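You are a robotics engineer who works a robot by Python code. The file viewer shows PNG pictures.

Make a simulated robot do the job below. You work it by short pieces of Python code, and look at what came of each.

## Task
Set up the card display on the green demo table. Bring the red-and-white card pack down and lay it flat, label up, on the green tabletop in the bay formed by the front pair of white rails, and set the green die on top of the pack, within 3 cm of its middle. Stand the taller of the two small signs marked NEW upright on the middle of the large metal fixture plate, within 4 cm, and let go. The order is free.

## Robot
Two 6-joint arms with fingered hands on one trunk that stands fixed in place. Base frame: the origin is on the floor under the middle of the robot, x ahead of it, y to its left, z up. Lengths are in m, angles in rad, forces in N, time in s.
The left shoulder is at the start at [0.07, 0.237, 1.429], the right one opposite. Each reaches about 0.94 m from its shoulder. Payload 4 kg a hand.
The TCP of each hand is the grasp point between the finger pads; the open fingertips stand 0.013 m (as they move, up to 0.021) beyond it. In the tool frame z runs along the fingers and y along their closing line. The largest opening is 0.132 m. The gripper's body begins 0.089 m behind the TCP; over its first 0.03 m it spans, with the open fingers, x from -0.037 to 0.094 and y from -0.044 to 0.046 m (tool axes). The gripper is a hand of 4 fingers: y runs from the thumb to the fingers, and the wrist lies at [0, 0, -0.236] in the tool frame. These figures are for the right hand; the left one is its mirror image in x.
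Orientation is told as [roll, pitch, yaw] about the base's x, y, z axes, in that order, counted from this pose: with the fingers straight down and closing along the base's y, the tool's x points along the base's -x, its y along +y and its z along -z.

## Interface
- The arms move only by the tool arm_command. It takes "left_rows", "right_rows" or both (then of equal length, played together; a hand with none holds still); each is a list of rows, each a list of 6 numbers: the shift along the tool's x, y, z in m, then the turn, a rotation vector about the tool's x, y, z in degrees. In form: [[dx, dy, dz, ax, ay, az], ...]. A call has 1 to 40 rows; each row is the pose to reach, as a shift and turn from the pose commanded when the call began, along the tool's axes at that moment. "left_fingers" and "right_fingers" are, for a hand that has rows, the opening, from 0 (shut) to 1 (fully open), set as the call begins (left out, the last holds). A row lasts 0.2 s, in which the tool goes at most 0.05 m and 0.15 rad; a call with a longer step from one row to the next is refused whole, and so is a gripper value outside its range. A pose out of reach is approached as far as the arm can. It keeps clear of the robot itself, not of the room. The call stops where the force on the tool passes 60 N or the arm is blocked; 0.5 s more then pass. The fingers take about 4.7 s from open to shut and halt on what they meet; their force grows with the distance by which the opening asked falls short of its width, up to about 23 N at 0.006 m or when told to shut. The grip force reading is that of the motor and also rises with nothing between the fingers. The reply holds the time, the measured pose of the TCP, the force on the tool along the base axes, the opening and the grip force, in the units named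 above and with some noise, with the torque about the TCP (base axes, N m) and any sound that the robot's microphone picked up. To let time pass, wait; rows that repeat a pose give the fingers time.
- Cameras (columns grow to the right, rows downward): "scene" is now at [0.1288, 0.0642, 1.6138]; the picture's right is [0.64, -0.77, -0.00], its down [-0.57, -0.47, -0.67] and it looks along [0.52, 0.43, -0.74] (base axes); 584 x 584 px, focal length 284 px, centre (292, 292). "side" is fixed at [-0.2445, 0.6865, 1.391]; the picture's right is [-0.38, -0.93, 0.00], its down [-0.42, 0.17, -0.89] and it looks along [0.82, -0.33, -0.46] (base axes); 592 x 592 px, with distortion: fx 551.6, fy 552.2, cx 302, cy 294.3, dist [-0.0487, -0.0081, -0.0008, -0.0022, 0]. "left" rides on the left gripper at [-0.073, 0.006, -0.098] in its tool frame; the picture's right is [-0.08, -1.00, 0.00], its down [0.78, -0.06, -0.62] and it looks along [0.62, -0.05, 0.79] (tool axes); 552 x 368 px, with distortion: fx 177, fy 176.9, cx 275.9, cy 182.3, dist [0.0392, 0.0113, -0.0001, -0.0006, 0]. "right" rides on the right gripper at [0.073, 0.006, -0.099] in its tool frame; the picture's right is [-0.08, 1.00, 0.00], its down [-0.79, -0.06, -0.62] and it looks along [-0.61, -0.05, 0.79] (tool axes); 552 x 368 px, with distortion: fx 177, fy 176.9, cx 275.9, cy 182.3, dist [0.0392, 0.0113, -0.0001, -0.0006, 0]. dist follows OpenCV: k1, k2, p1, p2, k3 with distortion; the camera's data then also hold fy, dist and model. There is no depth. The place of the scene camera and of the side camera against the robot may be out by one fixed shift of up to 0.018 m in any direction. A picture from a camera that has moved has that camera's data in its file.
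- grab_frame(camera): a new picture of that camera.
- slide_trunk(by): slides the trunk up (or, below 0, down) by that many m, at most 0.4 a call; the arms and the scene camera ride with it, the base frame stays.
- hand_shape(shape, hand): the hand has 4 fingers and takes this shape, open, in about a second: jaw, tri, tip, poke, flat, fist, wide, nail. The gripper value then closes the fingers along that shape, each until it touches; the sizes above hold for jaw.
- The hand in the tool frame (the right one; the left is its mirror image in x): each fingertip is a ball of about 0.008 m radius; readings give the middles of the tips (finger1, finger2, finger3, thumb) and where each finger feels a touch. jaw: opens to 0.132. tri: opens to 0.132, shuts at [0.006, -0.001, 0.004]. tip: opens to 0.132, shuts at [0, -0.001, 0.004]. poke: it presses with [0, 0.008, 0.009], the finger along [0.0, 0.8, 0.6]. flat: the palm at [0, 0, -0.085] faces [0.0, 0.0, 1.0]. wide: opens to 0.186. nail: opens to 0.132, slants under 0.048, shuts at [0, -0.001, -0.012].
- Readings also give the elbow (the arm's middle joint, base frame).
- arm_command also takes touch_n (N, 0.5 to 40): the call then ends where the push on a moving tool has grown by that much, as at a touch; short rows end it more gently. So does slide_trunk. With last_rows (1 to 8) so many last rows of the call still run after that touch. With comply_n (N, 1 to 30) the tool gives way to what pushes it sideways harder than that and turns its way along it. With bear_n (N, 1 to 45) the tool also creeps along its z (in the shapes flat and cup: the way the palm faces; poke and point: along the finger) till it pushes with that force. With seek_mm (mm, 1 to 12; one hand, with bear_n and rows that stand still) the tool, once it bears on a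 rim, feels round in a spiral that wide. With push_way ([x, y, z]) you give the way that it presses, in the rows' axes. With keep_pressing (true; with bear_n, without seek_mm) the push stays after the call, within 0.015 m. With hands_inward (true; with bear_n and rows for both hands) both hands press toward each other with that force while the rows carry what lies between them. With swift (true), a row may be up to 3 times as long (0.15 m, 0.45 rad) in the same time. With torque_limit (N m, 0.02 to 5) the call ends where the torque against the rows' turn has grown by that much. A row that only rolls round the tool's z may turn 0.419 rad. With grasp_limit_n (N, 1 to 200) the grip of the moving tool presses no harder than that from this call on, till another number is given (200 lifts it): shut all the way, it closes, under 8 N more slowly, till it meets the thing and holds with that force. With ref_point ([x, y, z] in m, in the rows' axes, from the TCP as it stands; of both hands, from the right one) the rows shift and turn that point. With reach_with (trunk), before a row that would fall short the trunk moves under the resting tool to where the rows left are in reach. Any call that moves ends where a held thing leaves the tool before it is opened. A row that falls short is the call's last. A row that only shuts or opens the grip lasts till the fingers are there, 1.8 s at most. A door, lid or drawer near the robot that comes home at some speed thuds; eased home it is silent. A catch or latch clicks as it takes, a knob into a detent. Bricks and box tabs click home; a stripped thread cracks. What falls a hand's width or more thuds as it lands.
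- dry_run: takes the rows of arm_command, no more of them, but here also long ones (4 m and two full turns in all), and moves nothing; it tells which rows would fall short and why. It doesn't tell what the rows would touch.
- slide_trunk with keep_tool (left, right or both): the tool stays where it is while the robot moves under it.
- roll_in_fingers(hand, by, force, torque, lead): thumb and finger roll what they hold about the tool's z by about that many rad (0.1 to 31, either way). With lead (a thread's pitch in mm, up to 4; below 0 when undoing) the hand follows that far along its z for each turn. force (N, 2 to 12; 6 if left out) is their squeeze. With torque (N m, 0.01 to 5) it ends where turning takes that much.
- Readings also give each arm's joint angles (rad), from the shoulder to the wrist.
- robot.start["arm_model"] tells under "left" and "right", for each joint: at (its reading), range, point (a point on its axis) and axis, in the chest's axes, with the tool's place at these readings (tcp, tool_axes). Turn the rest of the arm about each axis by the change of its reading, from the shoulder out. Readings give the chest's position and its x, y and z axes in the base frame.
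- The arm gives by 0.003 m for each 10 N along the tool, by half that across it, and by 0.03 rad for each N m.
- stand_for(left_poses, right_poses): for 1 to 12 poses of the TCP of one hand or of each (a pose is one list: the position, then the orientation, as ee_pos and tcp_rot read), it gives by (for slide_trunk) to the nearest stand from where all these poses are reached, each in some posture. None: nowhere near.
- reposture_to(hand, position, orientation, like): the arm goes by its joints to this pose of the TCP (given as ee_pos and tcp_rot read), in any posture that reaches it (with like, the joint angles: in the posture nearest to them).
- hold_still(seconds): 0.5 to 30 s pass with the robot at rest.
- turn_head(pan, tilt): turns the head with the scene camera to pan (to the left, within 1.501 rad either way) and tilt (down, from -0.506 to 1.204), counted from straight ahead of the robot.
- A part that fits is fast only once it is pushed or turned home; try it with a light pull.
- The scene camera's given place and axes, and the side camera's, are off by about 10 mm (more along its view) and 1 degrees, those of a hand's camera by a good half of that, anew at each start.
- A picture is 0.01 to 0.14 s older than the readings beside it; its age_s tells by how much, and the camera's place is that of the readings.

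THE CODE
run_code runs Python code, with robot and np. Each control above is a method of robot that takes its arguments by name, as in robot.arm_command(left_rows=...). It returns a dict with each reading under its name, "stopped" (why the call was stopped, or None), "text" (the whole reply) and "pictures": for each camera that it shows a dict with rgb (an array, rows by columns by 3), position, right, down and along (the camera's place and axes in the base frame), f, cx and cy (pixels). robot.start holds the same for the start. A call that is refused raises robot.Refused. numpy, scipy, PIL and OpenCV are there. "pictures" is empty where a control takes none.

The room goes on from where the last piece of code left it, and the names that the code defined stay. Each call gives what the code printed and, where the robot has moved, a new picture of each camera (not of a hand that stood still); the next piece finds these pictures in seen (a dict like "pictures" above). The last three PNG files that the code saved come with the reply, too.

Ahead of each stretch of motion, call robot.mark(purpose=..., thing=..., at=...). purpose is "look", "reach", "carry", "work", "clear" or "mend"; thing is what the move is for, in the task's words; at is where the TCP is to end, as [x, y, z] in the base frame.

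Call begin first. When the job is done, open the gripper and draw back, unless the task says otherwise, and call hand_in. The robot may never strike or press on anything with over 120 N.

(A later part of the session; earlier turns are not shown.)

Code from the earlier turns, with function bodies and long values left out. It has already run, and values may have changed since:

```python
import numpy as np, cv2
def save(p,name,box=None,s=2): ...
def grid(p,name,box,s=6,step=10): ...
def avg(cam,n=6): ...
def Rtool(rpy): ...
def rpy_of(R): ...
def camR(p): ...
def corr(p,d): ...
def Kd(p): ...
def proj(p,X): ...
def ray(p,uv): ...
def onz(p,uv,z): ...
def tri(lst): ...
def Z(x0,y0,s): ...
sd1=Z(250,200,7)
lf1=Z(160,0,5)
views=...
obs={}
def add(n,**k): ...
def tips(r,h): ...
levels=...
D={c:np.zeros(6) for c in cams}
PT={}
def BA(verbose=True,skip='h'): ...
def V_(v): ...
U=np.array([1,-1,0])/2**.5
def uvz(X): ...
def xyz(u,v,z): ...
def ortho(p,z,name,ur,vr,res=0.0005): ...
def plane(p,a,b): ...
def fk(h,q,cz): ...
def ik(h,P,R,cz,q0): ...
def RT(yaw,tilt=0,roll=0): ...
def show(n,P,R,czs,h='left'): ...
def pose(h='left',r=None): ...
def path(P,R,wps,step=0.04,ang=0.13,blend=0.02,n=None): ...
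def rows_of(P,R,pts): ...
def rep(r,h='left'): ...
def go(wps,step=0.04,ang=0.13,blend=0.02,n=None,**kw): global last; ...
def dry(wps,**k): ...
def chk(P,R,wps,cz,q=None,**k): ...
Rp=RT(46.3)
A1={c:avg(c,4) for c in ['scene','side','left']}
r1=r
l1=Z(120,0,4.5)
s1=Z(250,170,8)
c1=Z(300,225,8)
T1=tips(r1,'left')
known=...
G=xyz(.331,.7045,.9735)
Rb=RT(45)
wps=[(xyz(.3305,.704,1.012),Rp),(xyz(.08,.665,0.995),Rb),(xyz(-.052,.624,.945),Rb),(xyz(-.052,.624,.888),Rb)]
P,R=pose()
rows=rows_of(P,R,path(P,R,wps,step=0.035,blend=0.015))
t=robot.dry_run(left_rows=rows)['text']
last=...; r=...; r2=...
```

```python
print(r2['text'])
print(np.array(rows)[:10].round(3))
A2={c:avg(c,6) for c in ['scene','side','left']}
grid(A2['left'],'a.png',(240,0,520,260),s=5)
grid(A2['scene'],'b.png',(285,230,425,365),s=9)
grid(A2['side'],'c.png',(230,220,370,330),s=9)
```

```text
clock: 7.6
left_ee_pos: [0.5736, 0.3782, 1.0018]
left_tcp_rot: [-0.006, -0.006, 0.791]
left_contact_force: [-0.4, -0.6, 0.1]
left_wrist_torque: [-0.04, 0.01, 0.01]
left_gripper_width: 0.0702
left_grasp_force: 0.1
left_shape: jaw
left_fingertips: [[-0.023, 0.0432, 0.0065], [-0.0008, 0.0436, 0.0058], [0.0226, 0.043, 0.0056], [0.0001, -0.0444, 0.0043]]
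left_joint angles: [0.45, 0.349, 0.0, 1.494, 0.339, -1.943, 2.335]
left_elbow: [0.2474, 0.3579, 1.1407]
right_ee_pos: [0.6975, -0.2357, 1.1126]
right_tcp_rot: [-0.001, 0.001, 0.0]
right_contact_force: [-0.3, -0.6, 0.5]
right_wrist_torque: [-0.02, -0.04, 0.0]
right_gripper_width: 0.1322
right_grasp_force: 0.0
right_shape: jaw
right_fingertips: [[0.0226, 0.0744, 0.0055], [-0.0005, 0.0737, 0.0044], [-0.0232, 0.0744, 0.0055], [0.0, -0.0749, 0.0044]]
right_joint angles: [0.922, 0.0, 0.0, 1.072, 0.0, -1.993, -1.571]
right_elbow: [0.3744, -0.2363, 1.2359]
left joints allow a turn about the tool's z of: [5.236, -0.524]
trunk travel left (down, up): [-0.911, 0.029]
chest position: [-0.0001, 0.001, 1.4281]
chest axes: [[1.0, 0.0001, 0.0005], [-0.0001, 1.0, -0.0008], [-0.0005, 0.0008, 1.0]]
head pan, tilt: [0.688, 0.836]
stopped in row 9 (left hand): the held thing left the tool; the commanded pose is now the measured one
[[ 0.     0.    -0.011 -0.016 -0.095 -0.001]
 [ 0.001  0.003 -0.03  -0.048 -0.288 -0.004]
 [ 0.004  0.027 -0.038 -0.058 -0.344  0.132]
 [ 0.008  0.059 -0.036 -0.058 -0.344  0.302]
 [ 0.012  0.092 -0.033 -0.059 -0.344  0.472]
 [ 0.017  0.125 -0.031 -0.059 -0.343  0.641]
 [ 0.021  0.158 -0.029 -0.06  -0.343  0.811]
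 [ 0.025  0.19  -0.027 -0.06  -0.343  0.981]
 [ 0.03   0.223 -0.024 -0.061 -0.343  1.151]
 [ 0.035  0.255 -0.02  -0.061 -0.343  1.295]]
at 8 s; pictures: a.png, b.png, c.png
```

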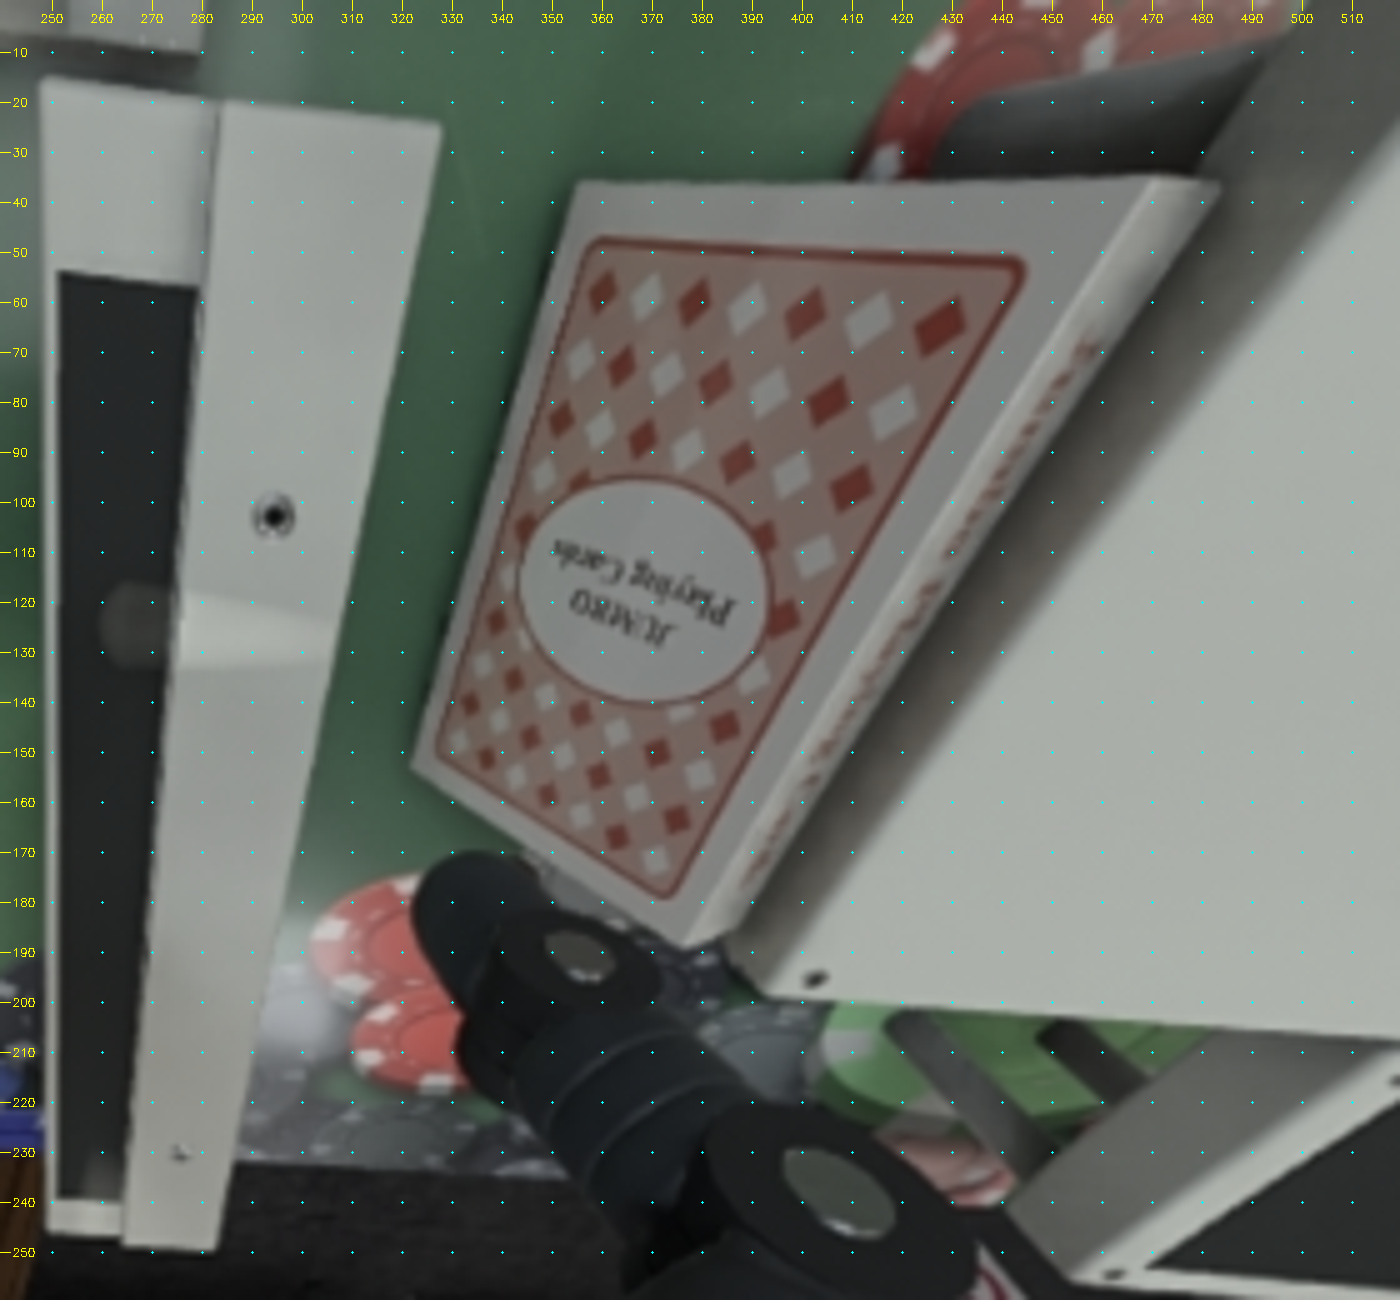

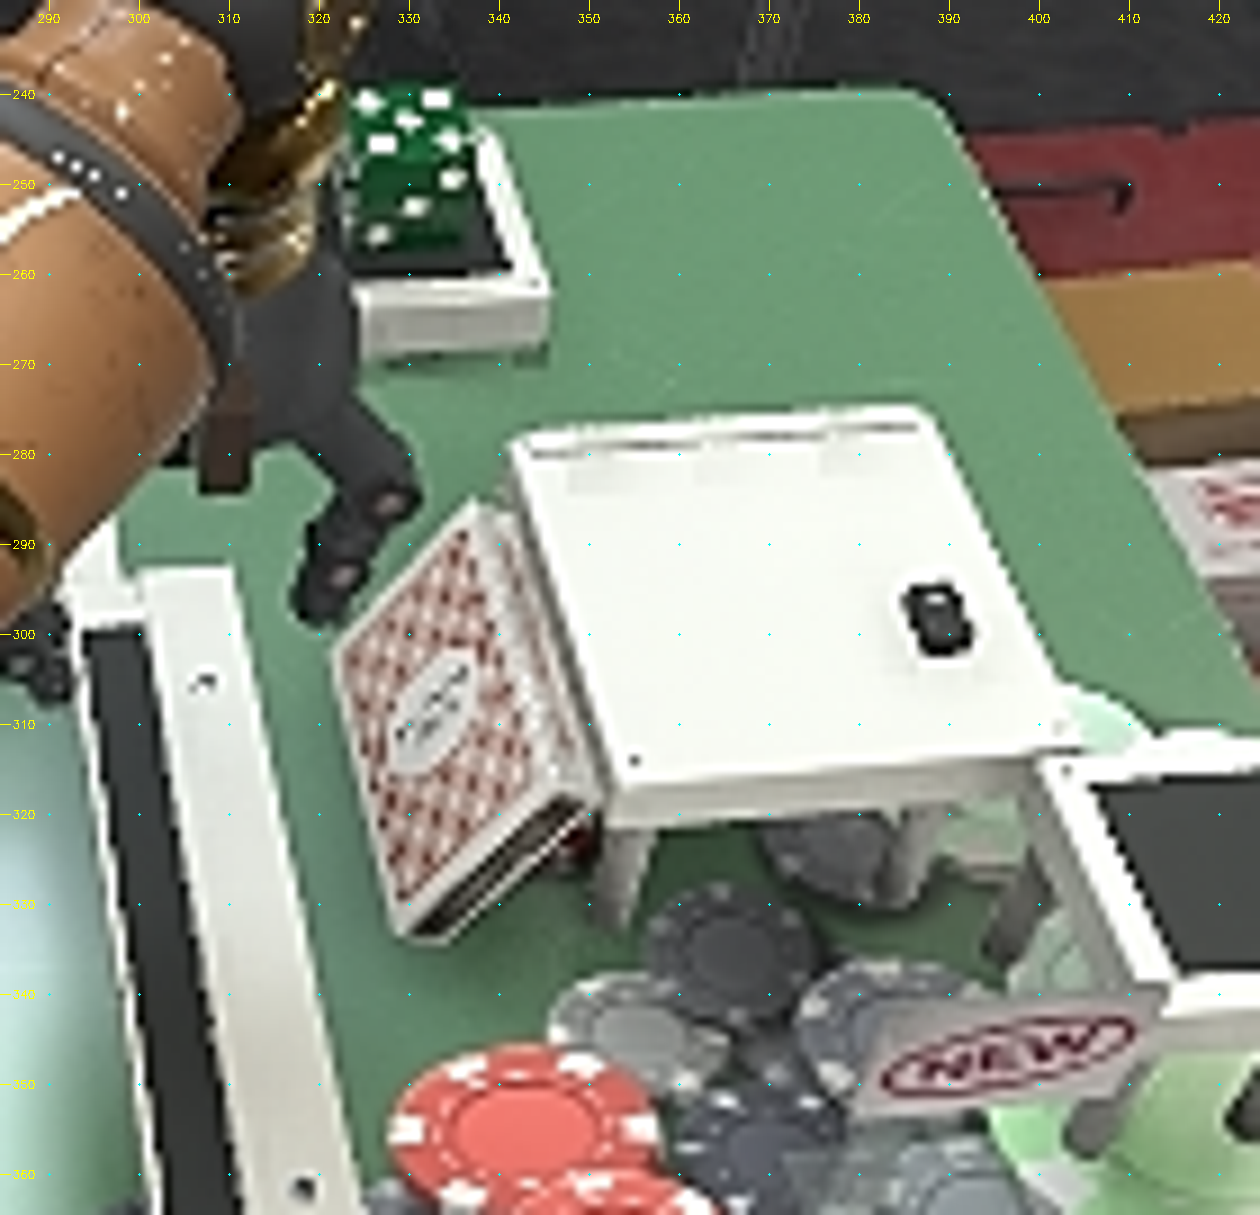

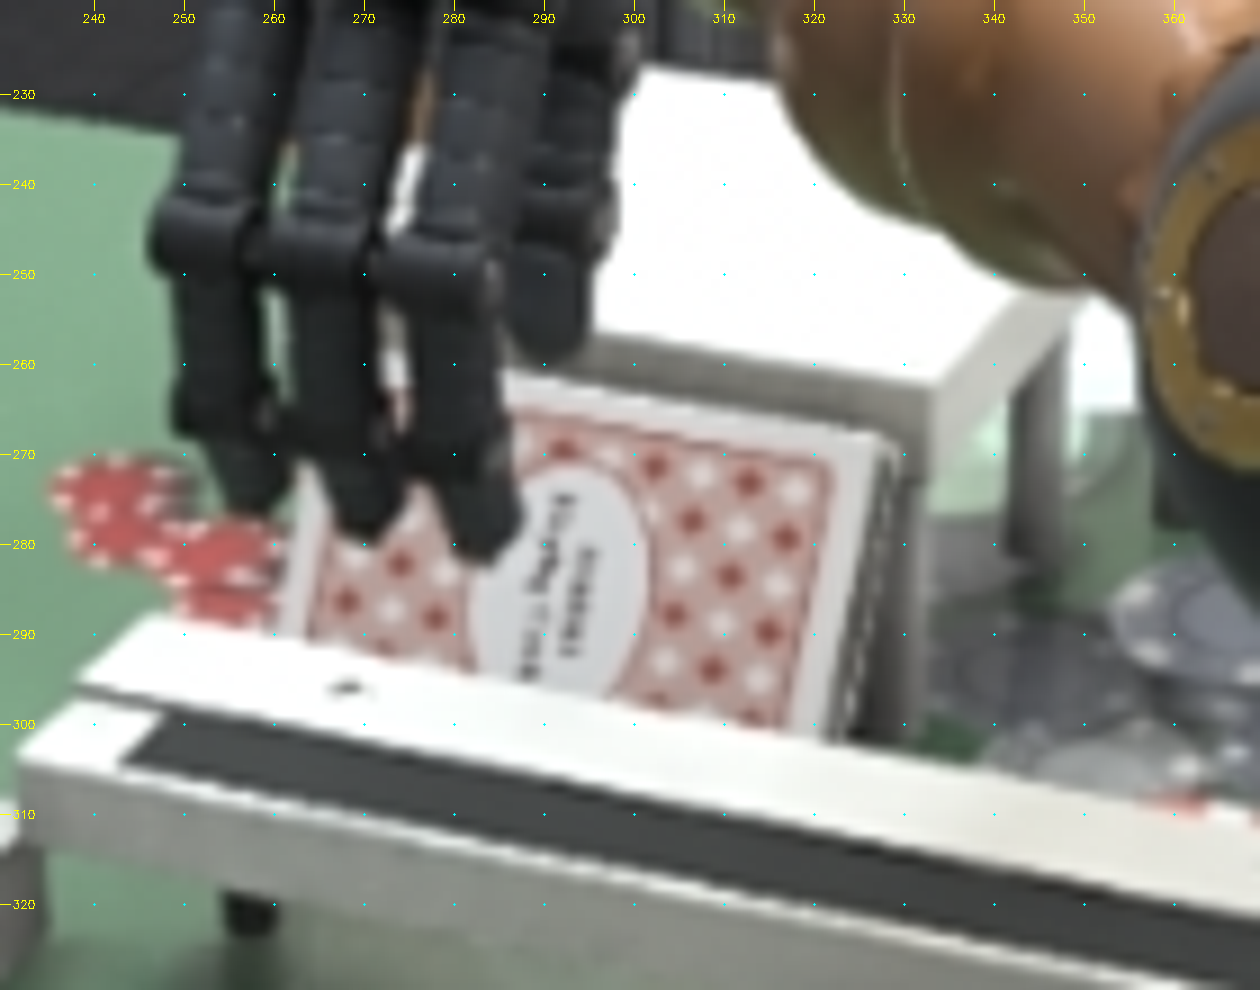

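```python
views['left2']=('left',A2['left']);views['scene2']=('scene',A2['scene'])
l2=Z(240,0,5);c2=Z(285,230,9);s2=Z(230,220,9)
add('rrScrF',left2=l2(274,516),scene2=c2(205,683));add('rrScrN',left2=l2(180,1153),scene2=c2(303,1189))
add('stScrNL',left2=l2(816,979),scene2=c2(634,761));add('sqNL',left2=l2(1143,1267),scene2=c2(1172,972));add('sqFL',scene2=c2(1088,786))
add('qFB',left2=l2(579,183),scene2=c2(330,648))
add('qFT',left2=l2(1153,175),scene2=c2(473,500))
add('qFTb',left2=l2(1221,184),scene2=c2(517,517))
add('qNB',left2=l2(410,766),scene2=c2(394,932))
add('qNT',left2=l2(683,949),scene2=c2(560,780),side0=s2(879,433))
add('rrFR',left2=l2(443,124),scene2=c2(232,567),side0=s2(147,615))
add('stNL',left2=l2(768,993),scene2=c2(619,789),side0=s2(934,390))
add('dieTop',scene2=c2(409,121));add('dieP1',scene2=c2(368,102));add('dieP2',scene2=c2(436,99));add('dieP3',scene2=c2(450,139));add('dieP4',scene2=c2(382,144))
T2=tips(r2,'left')
known+=[('side0',T2[0],s2(252,477)),('side0',T2[1],s2(365,500)),('side0',T2[2],s2(481,520)),('side0',T2[3],s2(553,320)),('scene2',T2[3],c2(317,602))]
BA(False)
for n in PT:
    if n[0] in 'qrs' or n[:3]=='die' or n in('h13','h23','chipA'): print(n,uvz(PT[n]),[np.round(proj(V_(v),PT[n])[0]-uv,1).tolist() for v,uv in obs[n].items()])
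sd=V_('side0');sc=V_('scene2')
print('near bottom back',uvz(onz(sc,c2(438,947),.860)))
print('leg foot',uvz(onz(sc,c2(608,918),.860)),'leg edges',[uvz(onz(sc,c2(*a),.86)) for a in [(588,915),(630,915)]])
def onplane(p,uv,n,d):
    o,v=ray(p,uv);return o+v*(d-o@n)/(v@n)
print('stand lower corner',uvz(onplane(sd,s2(930,482),U,.2735)),'leg',[uvz(onplane(sd,sd1(*a),U,.29)) for a in [(529,600),(578,600),(122,550),(167,550)]])
print('rail lower',uvz(onplane(sd,s2(20,830),U,.110)))
# finger links in tool frame
def intool(r,p):
    P,R=pose('left',r);q=dict(corr(p,D['left']));q['position']=R.T@(q['position']-P)
    for k in('right','down','along'):q[k]=R.T@q[k]
    return q
ct=intool(r2,A2['left'])
for nm,th,fi in [('0.132',[(402,235),(390.5,193)],[(108,184),(133,142.5)]),('0.112',[(414,241.5),(384,193)],[(98,186),(141,143)]),('0.083',[(414,240),(367.5,190)],[(109,183),(163,142.5)]),('0.070',[(407,238),(355.5,190.5)],[(116,183),(172,143)])]:
    print(nm,[onplane(ct,a,np.array([1.,0,0]),-0.011)[1:] for a in th],[onplane(ct,a,np.array([1.,0,0]),-0.034)[1:] for a in fi])
```

```text
scene [-0.0044  0.0038  0.0176  0.0114  0.0115  0.0008]
side [0.0076 0.0081 0.0087 0.0059 0.0064 0.0049]
left [-0.0005 -0.0008 -0.0006 -0.      0.0051 -0.0027]
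right [ 0.0027 -0.0019 -0.0076  0.0016  0.0005  0.0011]
[[1.0, 1.4], [0.7, 0.4], [0.8, 0.4], [-0.0, -0.0], [0.3, 0.4], [0.3, -0.3], [-0.3, 0.4], [-0.1, -0.1], [-0.1, 0.6], [0.3, -0.6], [0.3, -0.7], [0.1, -0.1], [0.2, -0.5], [-0.0, -0.2], [0.3, 0.1], [0.5, 0.4], [-0.1, -0.2], [0.1, -0.4], [0.3, -0.4], [0.7, -0.0]] 63.389173468200795
sqFL [0.4211 0.6087 0.9561] [[-0.4, -0.1], [0.3, -0.1], [-0.2, 0.2], [0.2, 0.8], [-0.1, -0.1]]
sqFR [0.4944 0.6095 0.9563] [[-0.4, -0.1], [-0.6, -0.4], [1.2, -0.4], [-0.2, 0.2]]
sqNR [0.4943 0.5363 0.9561] [[0.1, 0.3], [-0.5, -0.7], [0.3, -0.5], [0.2, -0.2], [0.3, 0.3]]
sqNL [0.421  0.5368 0.9564] [[0.1, 0.1], [-0.1, -0.6], [-0.2, 0.0], [-0.8, 0.5], [-0.1, -0.5], [0.6, 0.3]]
stScrNR [0.4208 0.6321 0.9571] [[0.1, 0.1], [-0.1, -0.5], [-0.4, 0.4]]
stScrNL [0.2798 0.6321 0.9572] [[-0.3, -0.0], [0.5, -0.4], [-0.2, 0.0], [-0.1, 0.2], [-0.1, 0.1], [0.1, -0.1]]
rrScrN [0.1544 0.5123 0.9212] [[-0.4, 0.2], [0.7, 0.1], [-0.2, -0.1], [0.4, 0.4], [-0.2, -0.2]]
rrScrF [0.1541 0.7073 0.9215] [[0.2, 0.1], [0.3, 0.2], [-0.0, -0.5], [-0.1, 0.1], [0.2, -0.1]]
chipA [0.2415 0.5581 0.8599] [[-0.1, -0.1], [0.2, 0.0]]
sgTL [0.3171 0.514  0.9875] [[0.7, 1.2], [-0.2, -0.1], [-0.3, -0.8], [-0.7, -0.4]]
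sgTR [0.4003 0.5153 0.9862] [[-0.2, 0.3], [-0.4, -0.8], [0.5, -1.3], [-0.3, -0.3]]
sgBL [0.3191 0.5147 0.9305] [[0.1, -0.4], [1.2, 0.3], [-0.9, 2.5], [0.1, 1.9]]
sgC [0.3602 0.5148 0.9561] [[-0.4, -0.2], [0.2, 0.5], [-0.2, 0.5], [0.9, 0.4]]
dieTop [0.2777 0.9825 0.9439] [[-0.0, 0.1], [-0.0, -0.0], [0.1, -0.0]]
dieP1 [0.2626 0.9956 0.9446] [[0.0, 0.2], [-0.1, -0.1], [0.0, 0.0]]
dieP2 [0.2916 0.9967 0.9442] [[0.0, -0.1], [0.1, 0.1], [-0.1, -0.2]]
dieP3 [0.2919 0.9689 0.944 ] [[0.0, -0.0], [0.0, 0.0], [-0.0, -0.0]]
dieP4 [0.2634 0.9678 0.9442] [[-0.0, 0.0], [-0.0, -0.0], [0.0, 0.0]]
h13 [-0.0699  0.931   0.9039] [[-0.1, 0.1], [-0.0, -0.1]]
h23 [-0.0703  0.8801  0.904 ] [[0.1, -0.2], [0.0, 0.1]]
qFB [0.2101 0.7592 0.8732] [[0.1, 0.0], [-0.2, 0.1]]
qFT [0.2556 0.7597 0.9475] [[0.0, 0.0], [-0.1, 0.1]]
qFTb [0.2732 0.7596 0.9374] [[0.0, 0.0], [-0.1, 0.1]]
qNB [0.2105 0.632  0.8714] [[0.0, 0.0], [-0.0, 0.0]]
qNT [0.2558 0.6313 0.949 ] [[0.3, 0.3], [-0.2, 0.4], [-0.3, 0.1]]
rrFR [0.1709 0.762  0.9203] [[0.0, -0.1], [-0.1, -0.2], [0.2, 0.1]]
stNL [0.2747 0.6249 0.9534] [[-0.6, -0.4], [0.4, -0.3], [0.2, -0.4]]
near bottom back [0.2272 0.632  0.86  ]
leg foot [0.2889 0.638  0.86  ] leg edges [array([0.2822, 0.6399, 0.86  ]), array([0.2968, 0.6385, 0.86  ])]
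stand lower corner [0.2735 0.6252 0.9314] leg [array([0.29  , 0.6467, 0.8937]), array([0.29  , 0.6318, 0.8964]), array([0.29  , 0.7768, 0.8864]), array([0.29  , 0.7618, 0.889 ])]
rail lower [0.11   0.7604 0.9004]
0.132 [array([-0.0585, -0.0474]), array([-0.0692, -0.0171])] [array([ 0.0584, -0.05  ]), array([ 0.0683, -0.0204])]
0.112 [array([-0.062 , -0.0505]), array([-0.0651, -0.0175])] [array([ 0.0604, -0.0513]), array([ 0.065 , -0.0202])]
0.083 [array([-0.0625, -0.0497]), array([-0.0559, -0.0156])] [array([ 0.0585, -0.0495]), array([ 0.0566, -0.0179])]
0.070 [array([-0.0599, -0.0489]), array([-0.048 , -0.0169])] [array([ 0.0566, -0.0493]), array([ 0.0527, -0.0177])]
at 8 s; pictures: none, as the robot has not moved
```

```python
Rs=RT(-44.3,25)
GS=xyz(.357,.516,.970)
wps=[(xyz(.25,.605,1.03),RT(0,13)),(xyz(.345,.516,1.03),Rs),(xyz(.348,.516,1.016),Rs)]
P,R=pose();chk(P,R,wps,1.428,blend=0.01)
def safe(wps,step=0.04,ang=0.13,blend=0.02,n=None,**kw):
    global last
    P,R=pose();rows=rows_of(P,R,path(P,R,wps,step,ang,blend,n))
    t=robot.dry_run(left_rows=rows)['text']
    if not t.startswith('every row'): print(t);raise SystemExit('not in reach')
    last=robot.arm_command(left_rows=rows,**kw);rep(last)
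    for k in last:
        if 'sound' in k or k=='left_touch': print(k,last[k])
    return last
robot.mark(purpose='reach',thing='taller NEW sign',at=GS.tolist())
r=safe(wps,blend=0.01,left_fingers=0.25)
A3={c:avg(c,4) for c in ['scene','side','left']}; r3=r
print(r['left_fingertips'],uvz(tips(r,'left')))
grid(A3['left'],'a.png',(100,60,440,368),s=4.2)
grid(A3['side'],'b.png',(340,160,460,320),s=8)
```

```text
[0.144 0.67  1.003] err 0.0000 [ 0.44  0.33  1.52  0.32 -1.94  2.3 ] elbow [-0.078  0.423  1.136]
[0.156 0.662 1.006] err 0.0000 [ 0.44  0.3   1.55  0.29 -1.94  2.23] elbow [-0.07   0.416  1.132]
[0.173 0.652 1.011] err 0.0000 [ 0.43  0.26  1.58  0.24 -1.94  2.11] elbow [-0.059  0.404  1.127]
[0.191 0.641 1.015] err 0.0000 [ 0.43  0.21  1.62  0.19 -1.93  1.99] elbow [-0.047  0.392  1.122]
[0.208 0.63  1.019] err 0.0000 [ 0.42  0.16  1.65  0.14 -1.92  1.87] elbow [-0.035  0.379  1.118]
[0.226 0.62  1.024] err 0.0000 [ 0.42  0.11  1.67  0.1  -1.91  1.75] elbow [-0.023  0.367  1.115]
[0.243 0.609 1.028] err 0.0000 [ 0.41  0.06  1.69  0.06 -1.89  1.63] elbow [-0.011  0.354  1.113]
[0.259 0.596 1.03 ] err 0.0000 [ 0.4   0.02  1.71  0.05 -1.87  1.51] elbow [-0.004  0.342  1.11 ]
[0.274 0.582 1.03 ] err 0.0000 [ 0.38 -0.01  1.73  0.06 -1.84  1.4 ] elbow [-0.     0.33   1.108]
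[0.29  0.568 1.03 ] err 0.0000 [ 0.37 -0.04  1.74  0.08 -1.82  1.29] elbow [0.005 0.32  1.106]
[0.305 0.554 1.03 ] err 0.0000 [ 0.36 -0.07  1.74  0.1  -1.8   1.18] elbow [0.01  0.311 1.105]
[0.32  0.539 1.03 ] err 0.0000 [ 0.36 -0.09  1.74  0.12 -1.78  1.07] elbow [0.015 0.302 1.105]
[0.335 0.525 1.03 ] err 0.0000 [ 0.35 -0.12  1.73  0.15 -1.76  0.95] elbow [0.021 0.295 1.106]
[0.345 0.517 1.025] err 0.0000 [ 0.35 -0.13  1.71  0.17 -1.74  0.88] elbow [0.023 0.291 1.106]
[0.348 0.516 1.016] err 0.0000 [ 0.35 -0.14  1.69  0.16 -1.71  0.87] elbow [0.023 0.288 1.105]
stopped None t 11.1 uvz [0.3472 0.5162 1.0153] rpy [ -0.2 -25.  -44.2] F [0.0, -0.7, 0.3] w 0.0323 g 0.1 chest 1.4279 q [0.349, -0.136, 0.0, 1.684, 0.168, -1.709, 0.874]
[[-0.0228, 0.0238, 0.0059], [-0.0001, 0.0252, 0.0051], [0.023, 0.0232, 0.0046], [-0.0002, -0.0257, 0.0033]] [[0.3701 0.5403 1.0195]
 [0.3491 0.5414 1.0107]
 [0.328  0.5391 1.0013]
 [0.3491 0.4905 1.0125]]
at 11 s; pictures: scene, left, side, a.png, b.png
```

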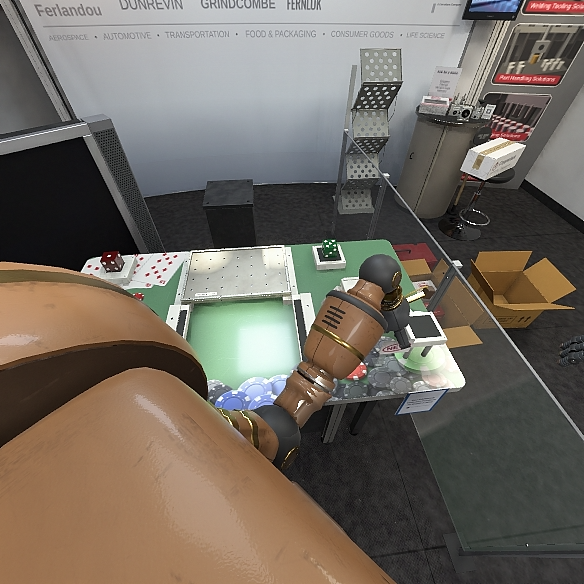

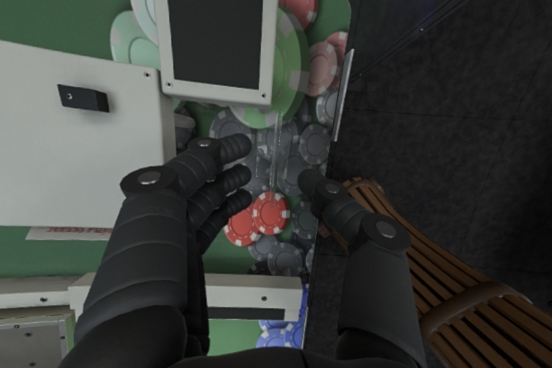

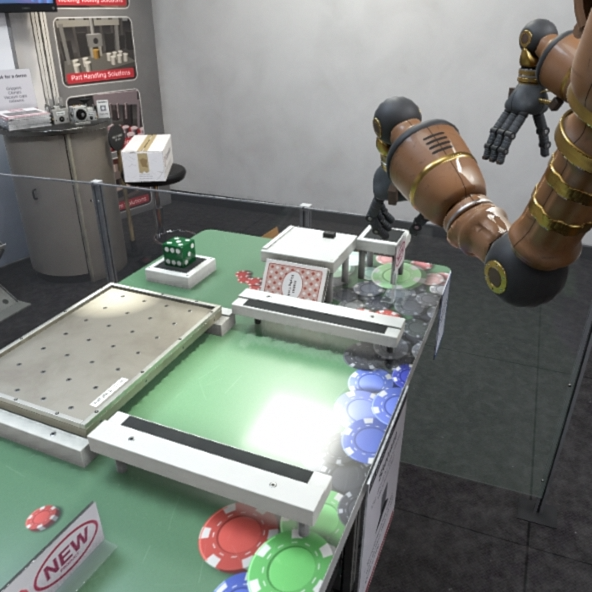

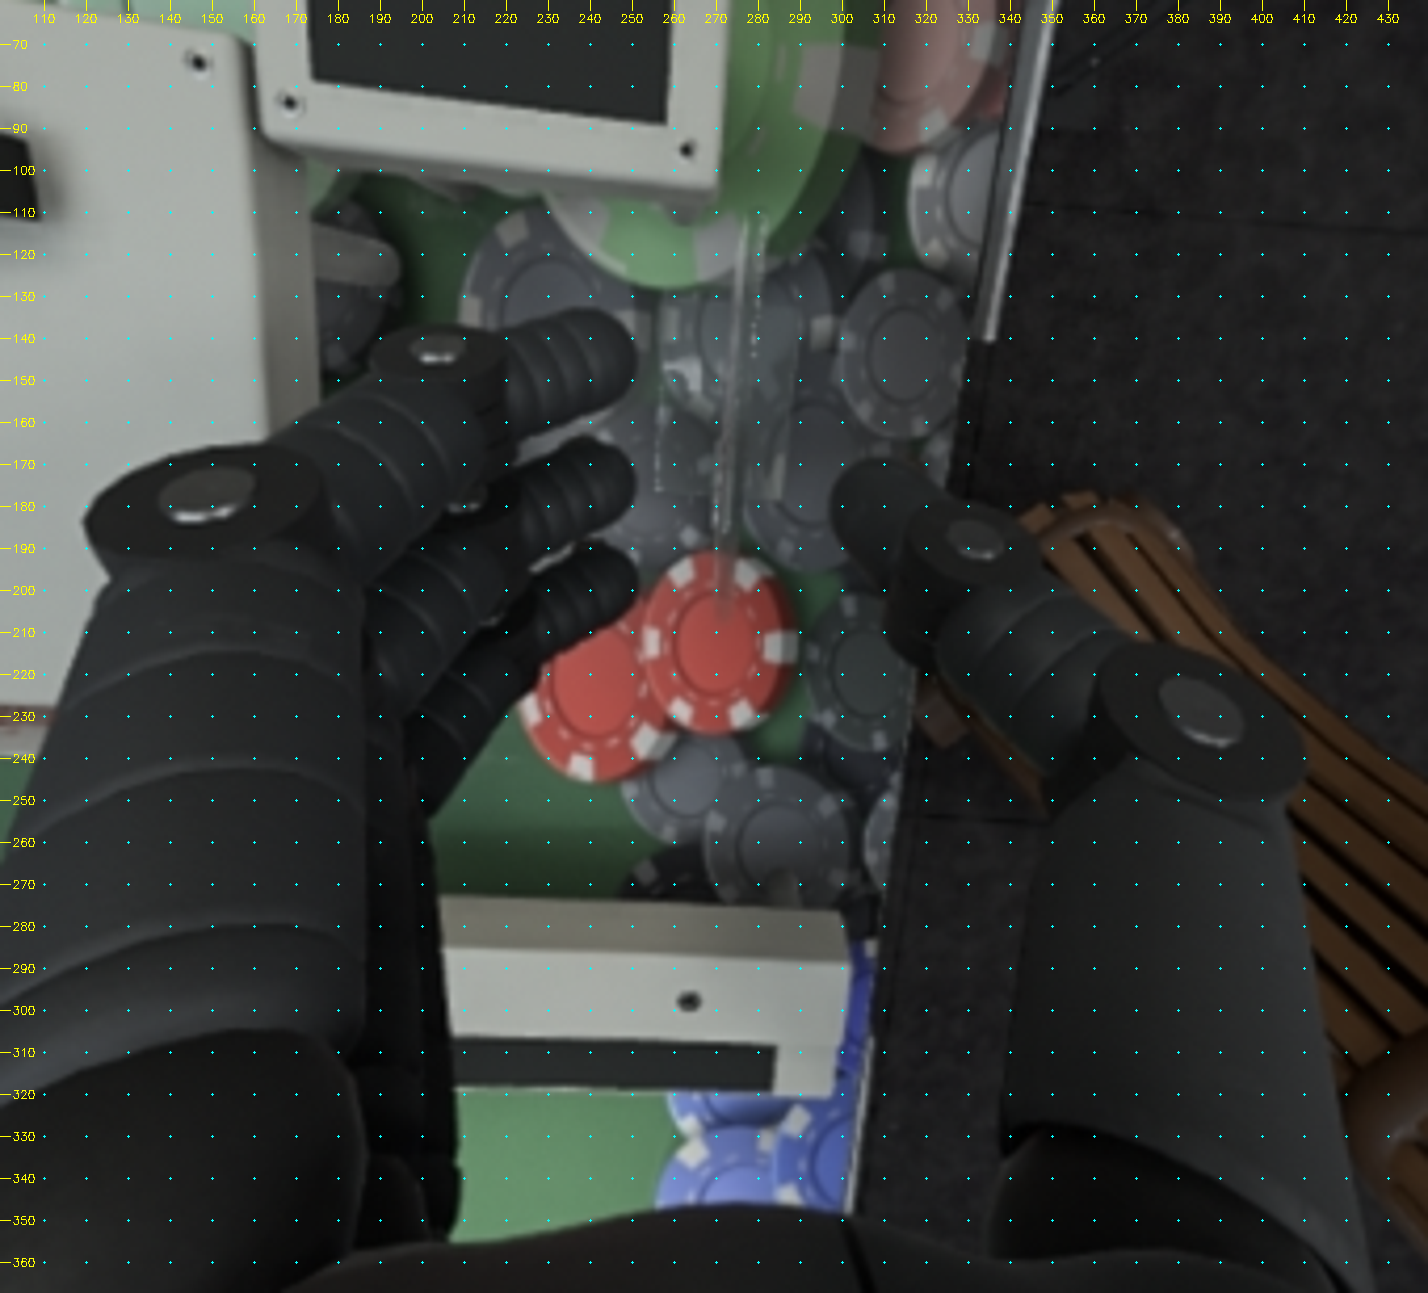

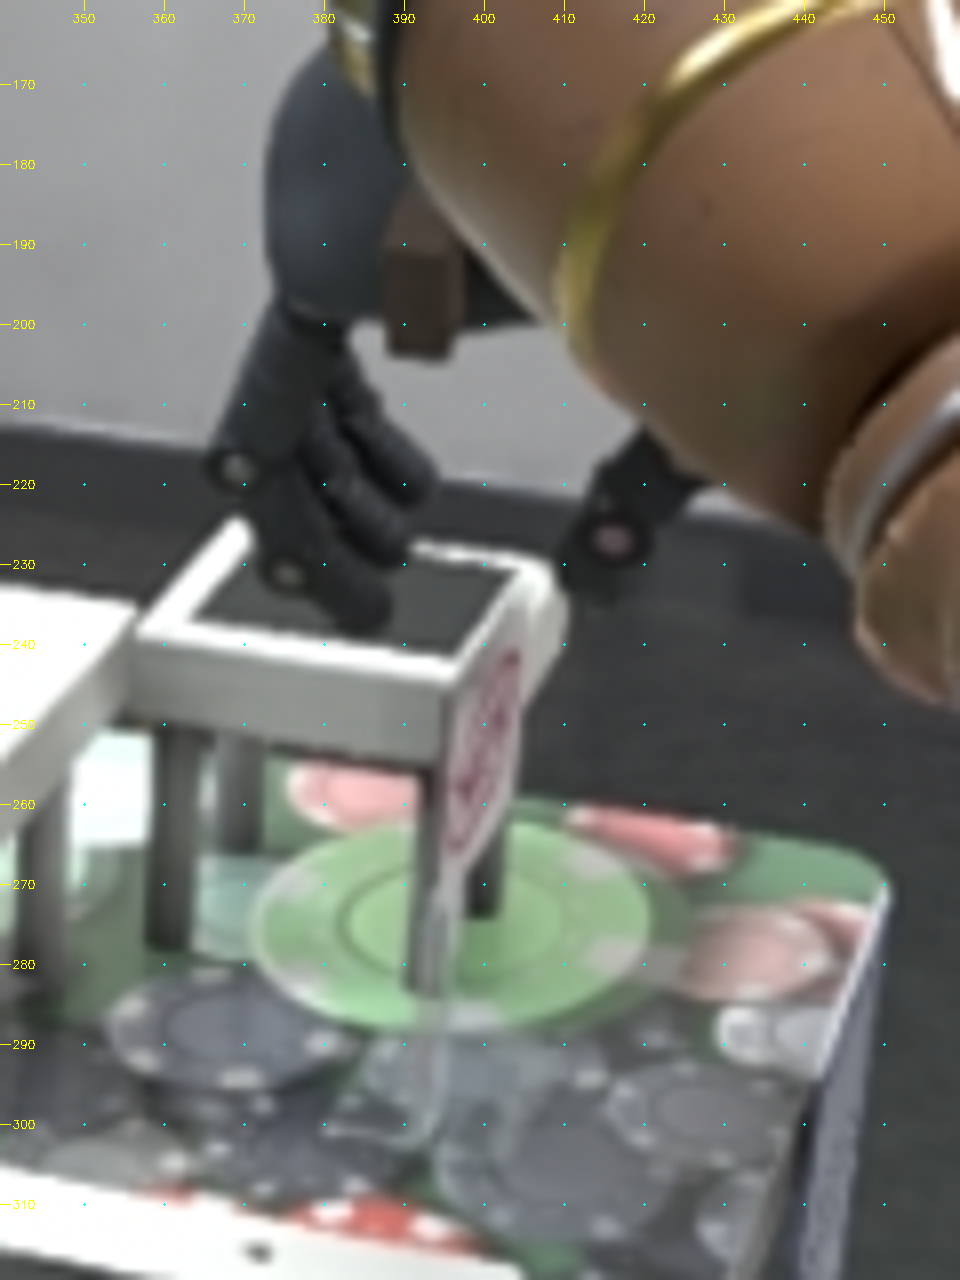

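```python
l3=Z(100,60,4.2);lf=corr(A3['left'],D['left'])
print([uvz(onz(lf,l3(*a),.987)) for a in [(745,220),(767,222),(712,610),(733,610)]])
print([uvz(onz(lf,l3(*a),.9563)) for a in [(312,80),(667,124),(199,62),(716,185),(264,133)]],uvz(onz(lf,l3(689,1001),.9213)))
ct=intool(r3,A3['left'])
print([onplane(ct,l3(*a),np.array([1.,0,0]),-0.011)[1:] for a in [(1201,710),(976,539)]],[onplane(ct,l3(*a),np.array([1.,0,0]),-0.034)[1:] for a in [(206,494),(438,349)]])
print('cap r',[onplane(ct,l3(*a),np.array([1.,0,0]),-0.011)[1:] for a in [(1102,680),(1306,760),(912,520),(1040,560)]],[onplane(ct,l3(*a),np.array([1.,0,0]),-0.034)[1:] for a in [(85,520),(322,480),(371,358),(505,345)]])
```

```text
[array([0.3974, 0.5208, 0.987 ]), array([0.3974, 0.5167, 0.987 ]), array([0.3198, 0.5211, 0.987 ]), array([0.3201, 0.5166, 0.987 ])]
[array([0.4196, 0.6118, 0.9563]), array([0.4197, 0.5383, 0.9563]), array([0.42  , 0.6333, 0.9563]), array([0.4086, 0.5268, 0.9563]), array([0.4085, 0.6221, 0.9563])] [0.1543 0.5157 0.9213]
[array([-0.0486, -0.0441]), array([-0.0304, -0.016 ])] [array([ 0.0511, -0.045 ]), array([ 0.0412, -0.015 ])]
cap r [array([-0.0388, -0.0407]), array([-0.0568, -0.0499]), array([-0.0218, -0.0125]), array([-0.0384, -0.0197])] [array([ 0.0576, -0.0492]), array([ 0.043, -0.042]), array([ 0.0475, -0.0185]), array([ 0.034 , -0.0126])]
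at 11 s; pictures: none, as the robot has not moved
```

```python
GS=xyz(.357,.5175,.969)
robot.mark(purpose='reach',thing='taller NEW sign',at=GS.tolist())
r=go([(GS,Rs)],step=0.015,left_fingers=0.18)
if r['stopped'] is None and np.linalg.norm(r['left_contact_force'])<4:
    last=r=robot.arm_command(left_rows=[[0]*6],left_fingers=0.0,grasp_limit_n=15);rep(r)
    print(r['left_fingertips'],r.get('left_touch'),r.get('left_mean force'));print(uvz(tips(r,'left')))
A4={c:avg(c,4) for c in ['scene','side','left']}; r4=r
grid(A4['left'],'a.png',(100,40,440,330),s=4.2)
grid(A4['side'],'b.png',(340,180,460,320),s=8)
```

```text
stopped None t 12.5 uvz [0.3593 0.5191 0.969 ] rpy [ -0.2 -24.9 -44.2] F [0.5, -0.6, -0.1] w 0.0233 g 0.0 chest 1.4279 q [0.332, -0.138, 0.0, 1.566, 0.164, -1.578, 0.85]
stopped None t 14.4 uvz [0.3591 0.5192 0.9693] rpy [ -0.2 -25.  -44.2] F [0.0, 0.7, 0.2] w 0.0 g 14.6 chest 1.4279 q [0.332, -0.138, 0.0, 1.567, 0.162, -1.576, 0.85]
[[-0.0233, 0.0072, 0.0041], [0.0005, 0.0063, 0.0044], [0.0227, 0.0066, 0.005], [0.0001, -0.0091, 0.0029]] [[-0.0229, 0.0008, 0.0045], [0.0005, 0.001, 0.0047], [0.0224, 0.0003, 0.0052], [0.0002, -0.0026, 0.0028]] [0.09, 0.12, 0.38]
[[0.3819 0.5267 0.9754]
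 [0.3605 0.5255 0.9651]
 [0.3406 0.5255 0.9552]
 [0.3604 0.5101 0.9667]]
at 14 s; pictures: scene, left, side, a.png, b.png
```

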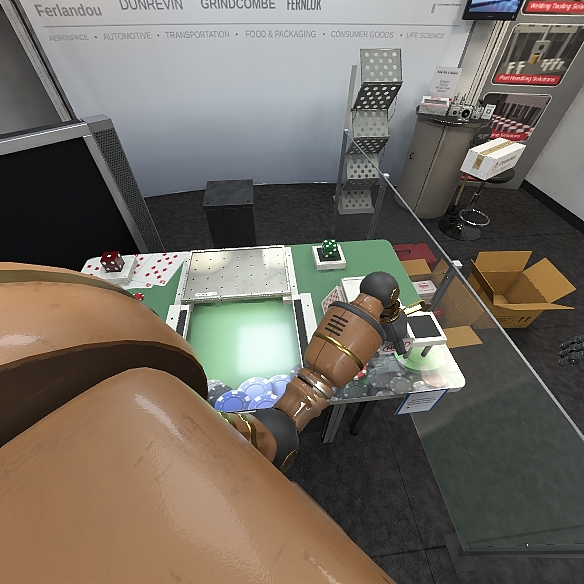

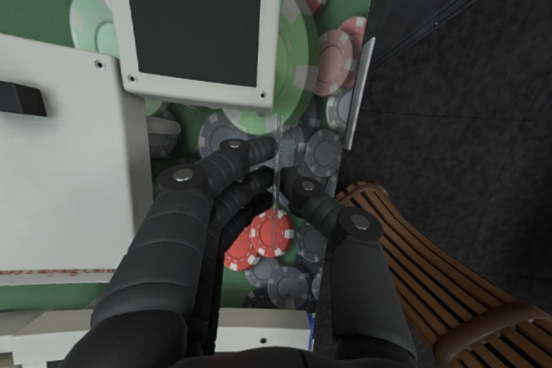

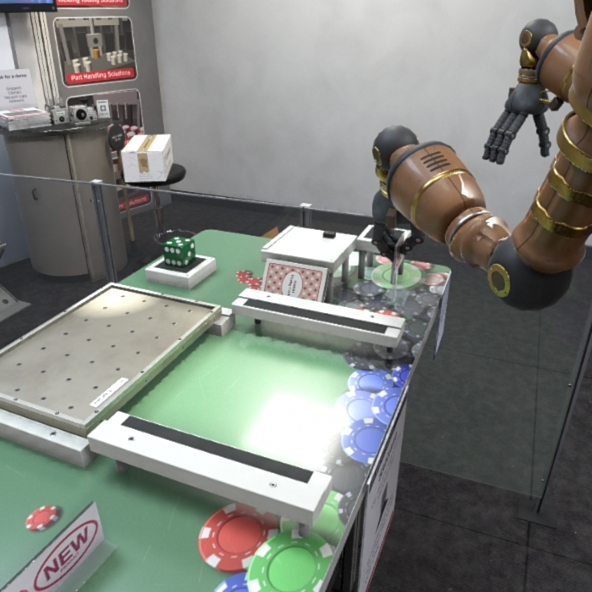

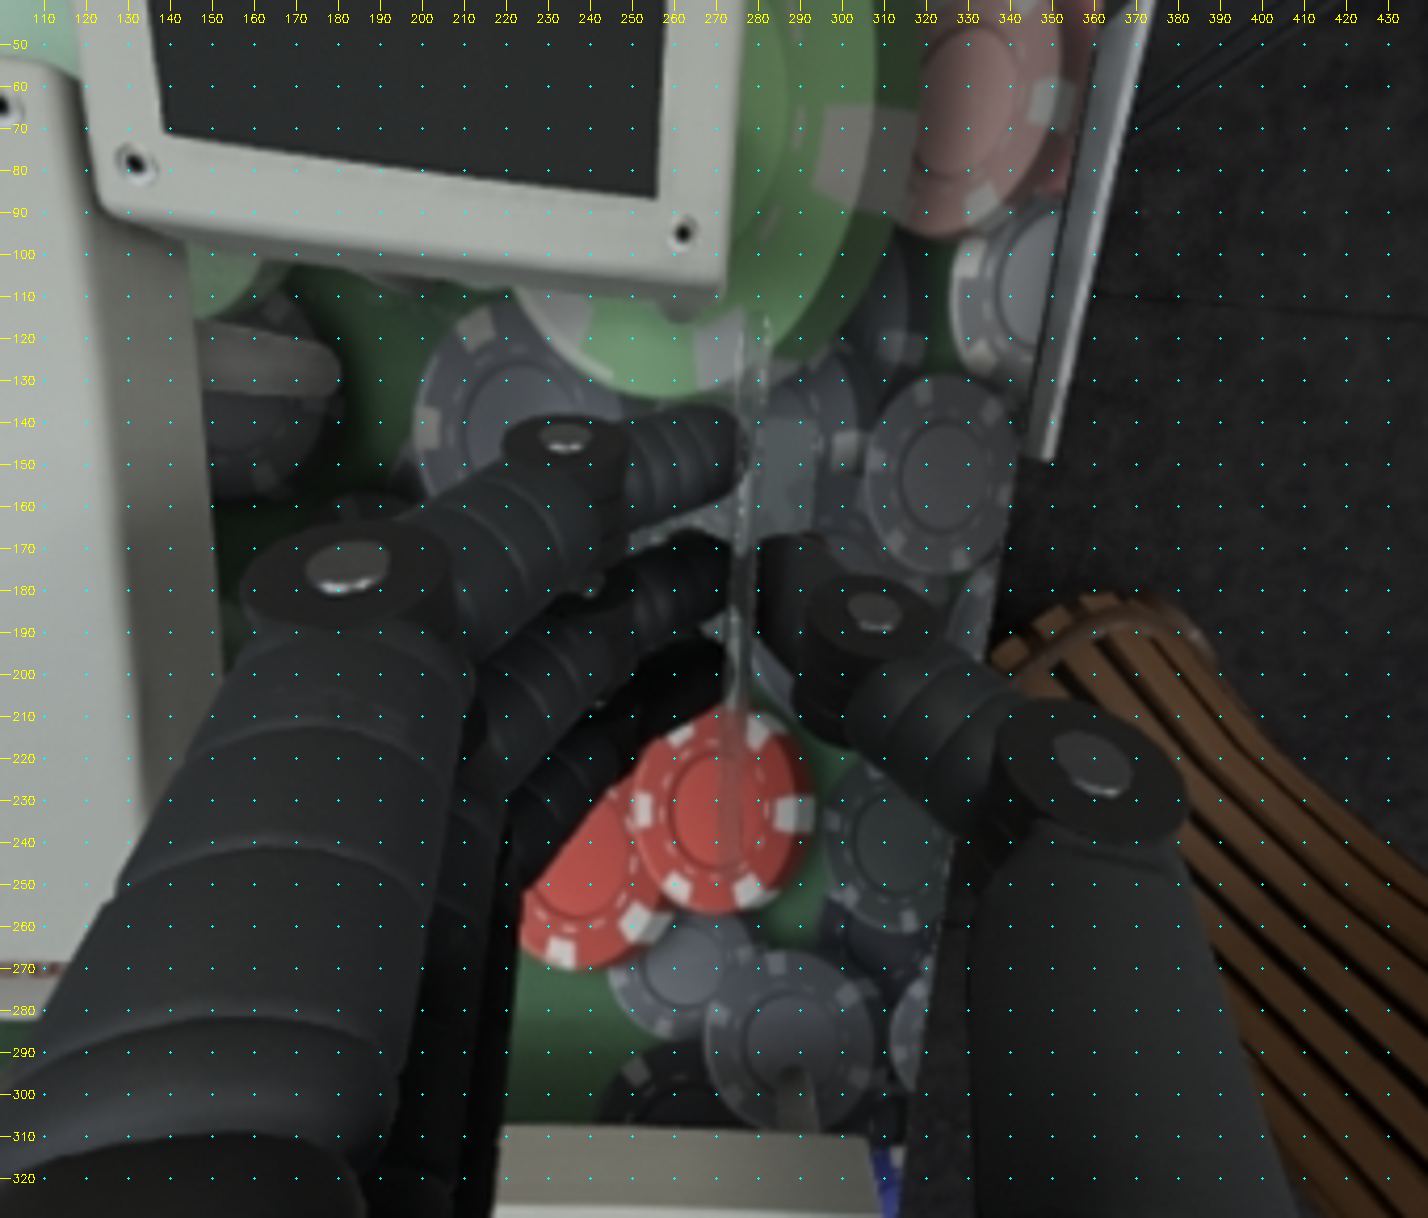

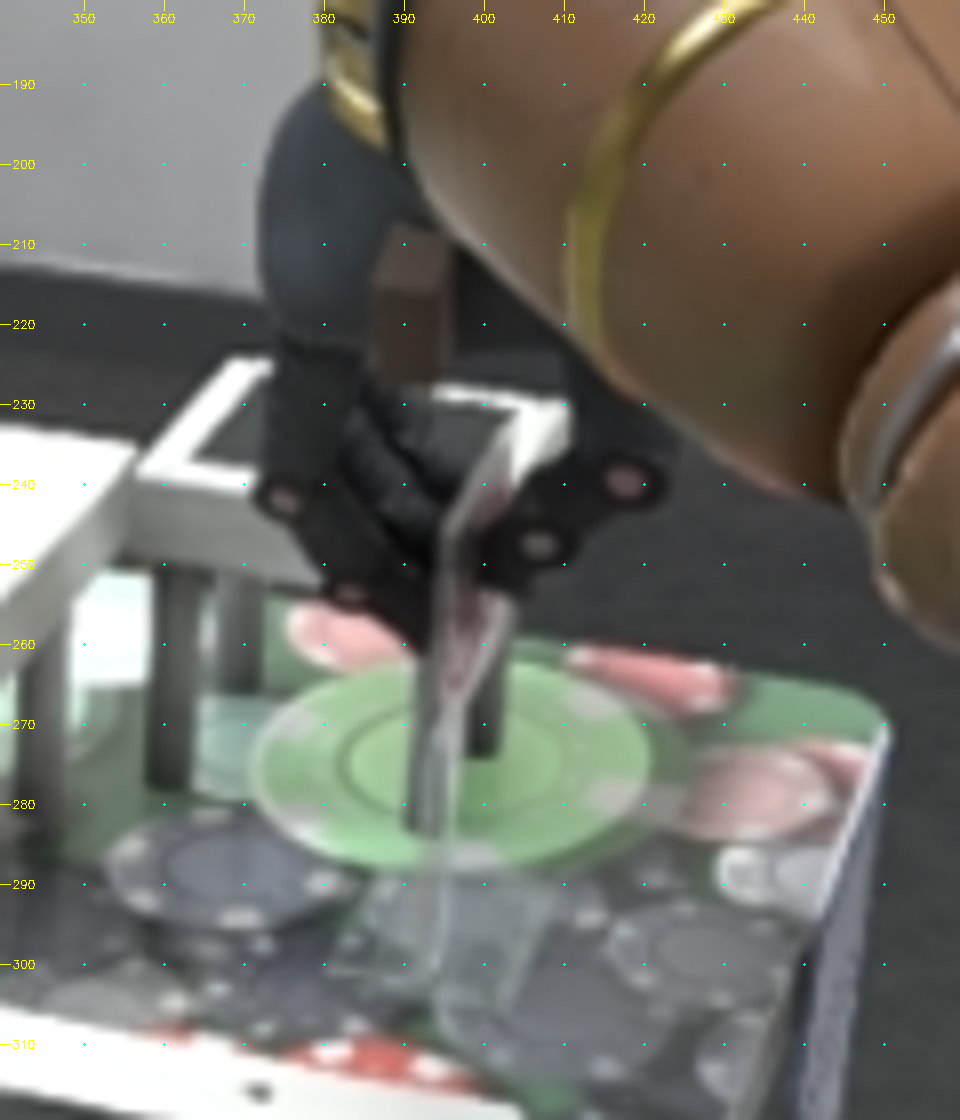

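```python
PS=xyz(-.070,.904,1.013)
robot.mark(purpose='carry',thing='taller NEW sign',at=PS.tolist())
r=safe([(xyz(.356,.519,.99),Rs),(xyz(.335,.519,1.05),Rs),(xyz(.30,.525,1.075),Rs)],step=0.018,blend=0.008)
print(r['left_fingertips'])
A5={c:avg(c,4) for c in ['scene','side','left']}; r5=r
grid(A5['left'],'a.png',(100,40,440,330),s=4.2)
grid(A5['side'],'b.png',(340,150,460,290),s=8)
```

```text
stopped None t 17.5 uvz [0.3    0.5254 1.0751] rpy [  0.3 -25.  -44.4] F [0.2, 0.8, 0.2] w 0.0 g 14.8 chest 1.4279 q [0.351, -0.03, 0.0, 1.888, 0.281, -1.901, 0.941]
left_touch [[-0.0231, 0.0014, 0.0054], [0.0003, 0.0009, 0.0039], [0.0229, 0.0009, 0.0052], [0.0002, -0.003, 0.0038]]
[[-0.0233, 0.0072, 0.0041], [0.0005, 0.0063, 0.0044], [0.0227, 0.0066, 0.005], [0.0001, -0.0091, 0.0029]]
at 18 s; pictures: scene, left, side, a.png, b.png
```

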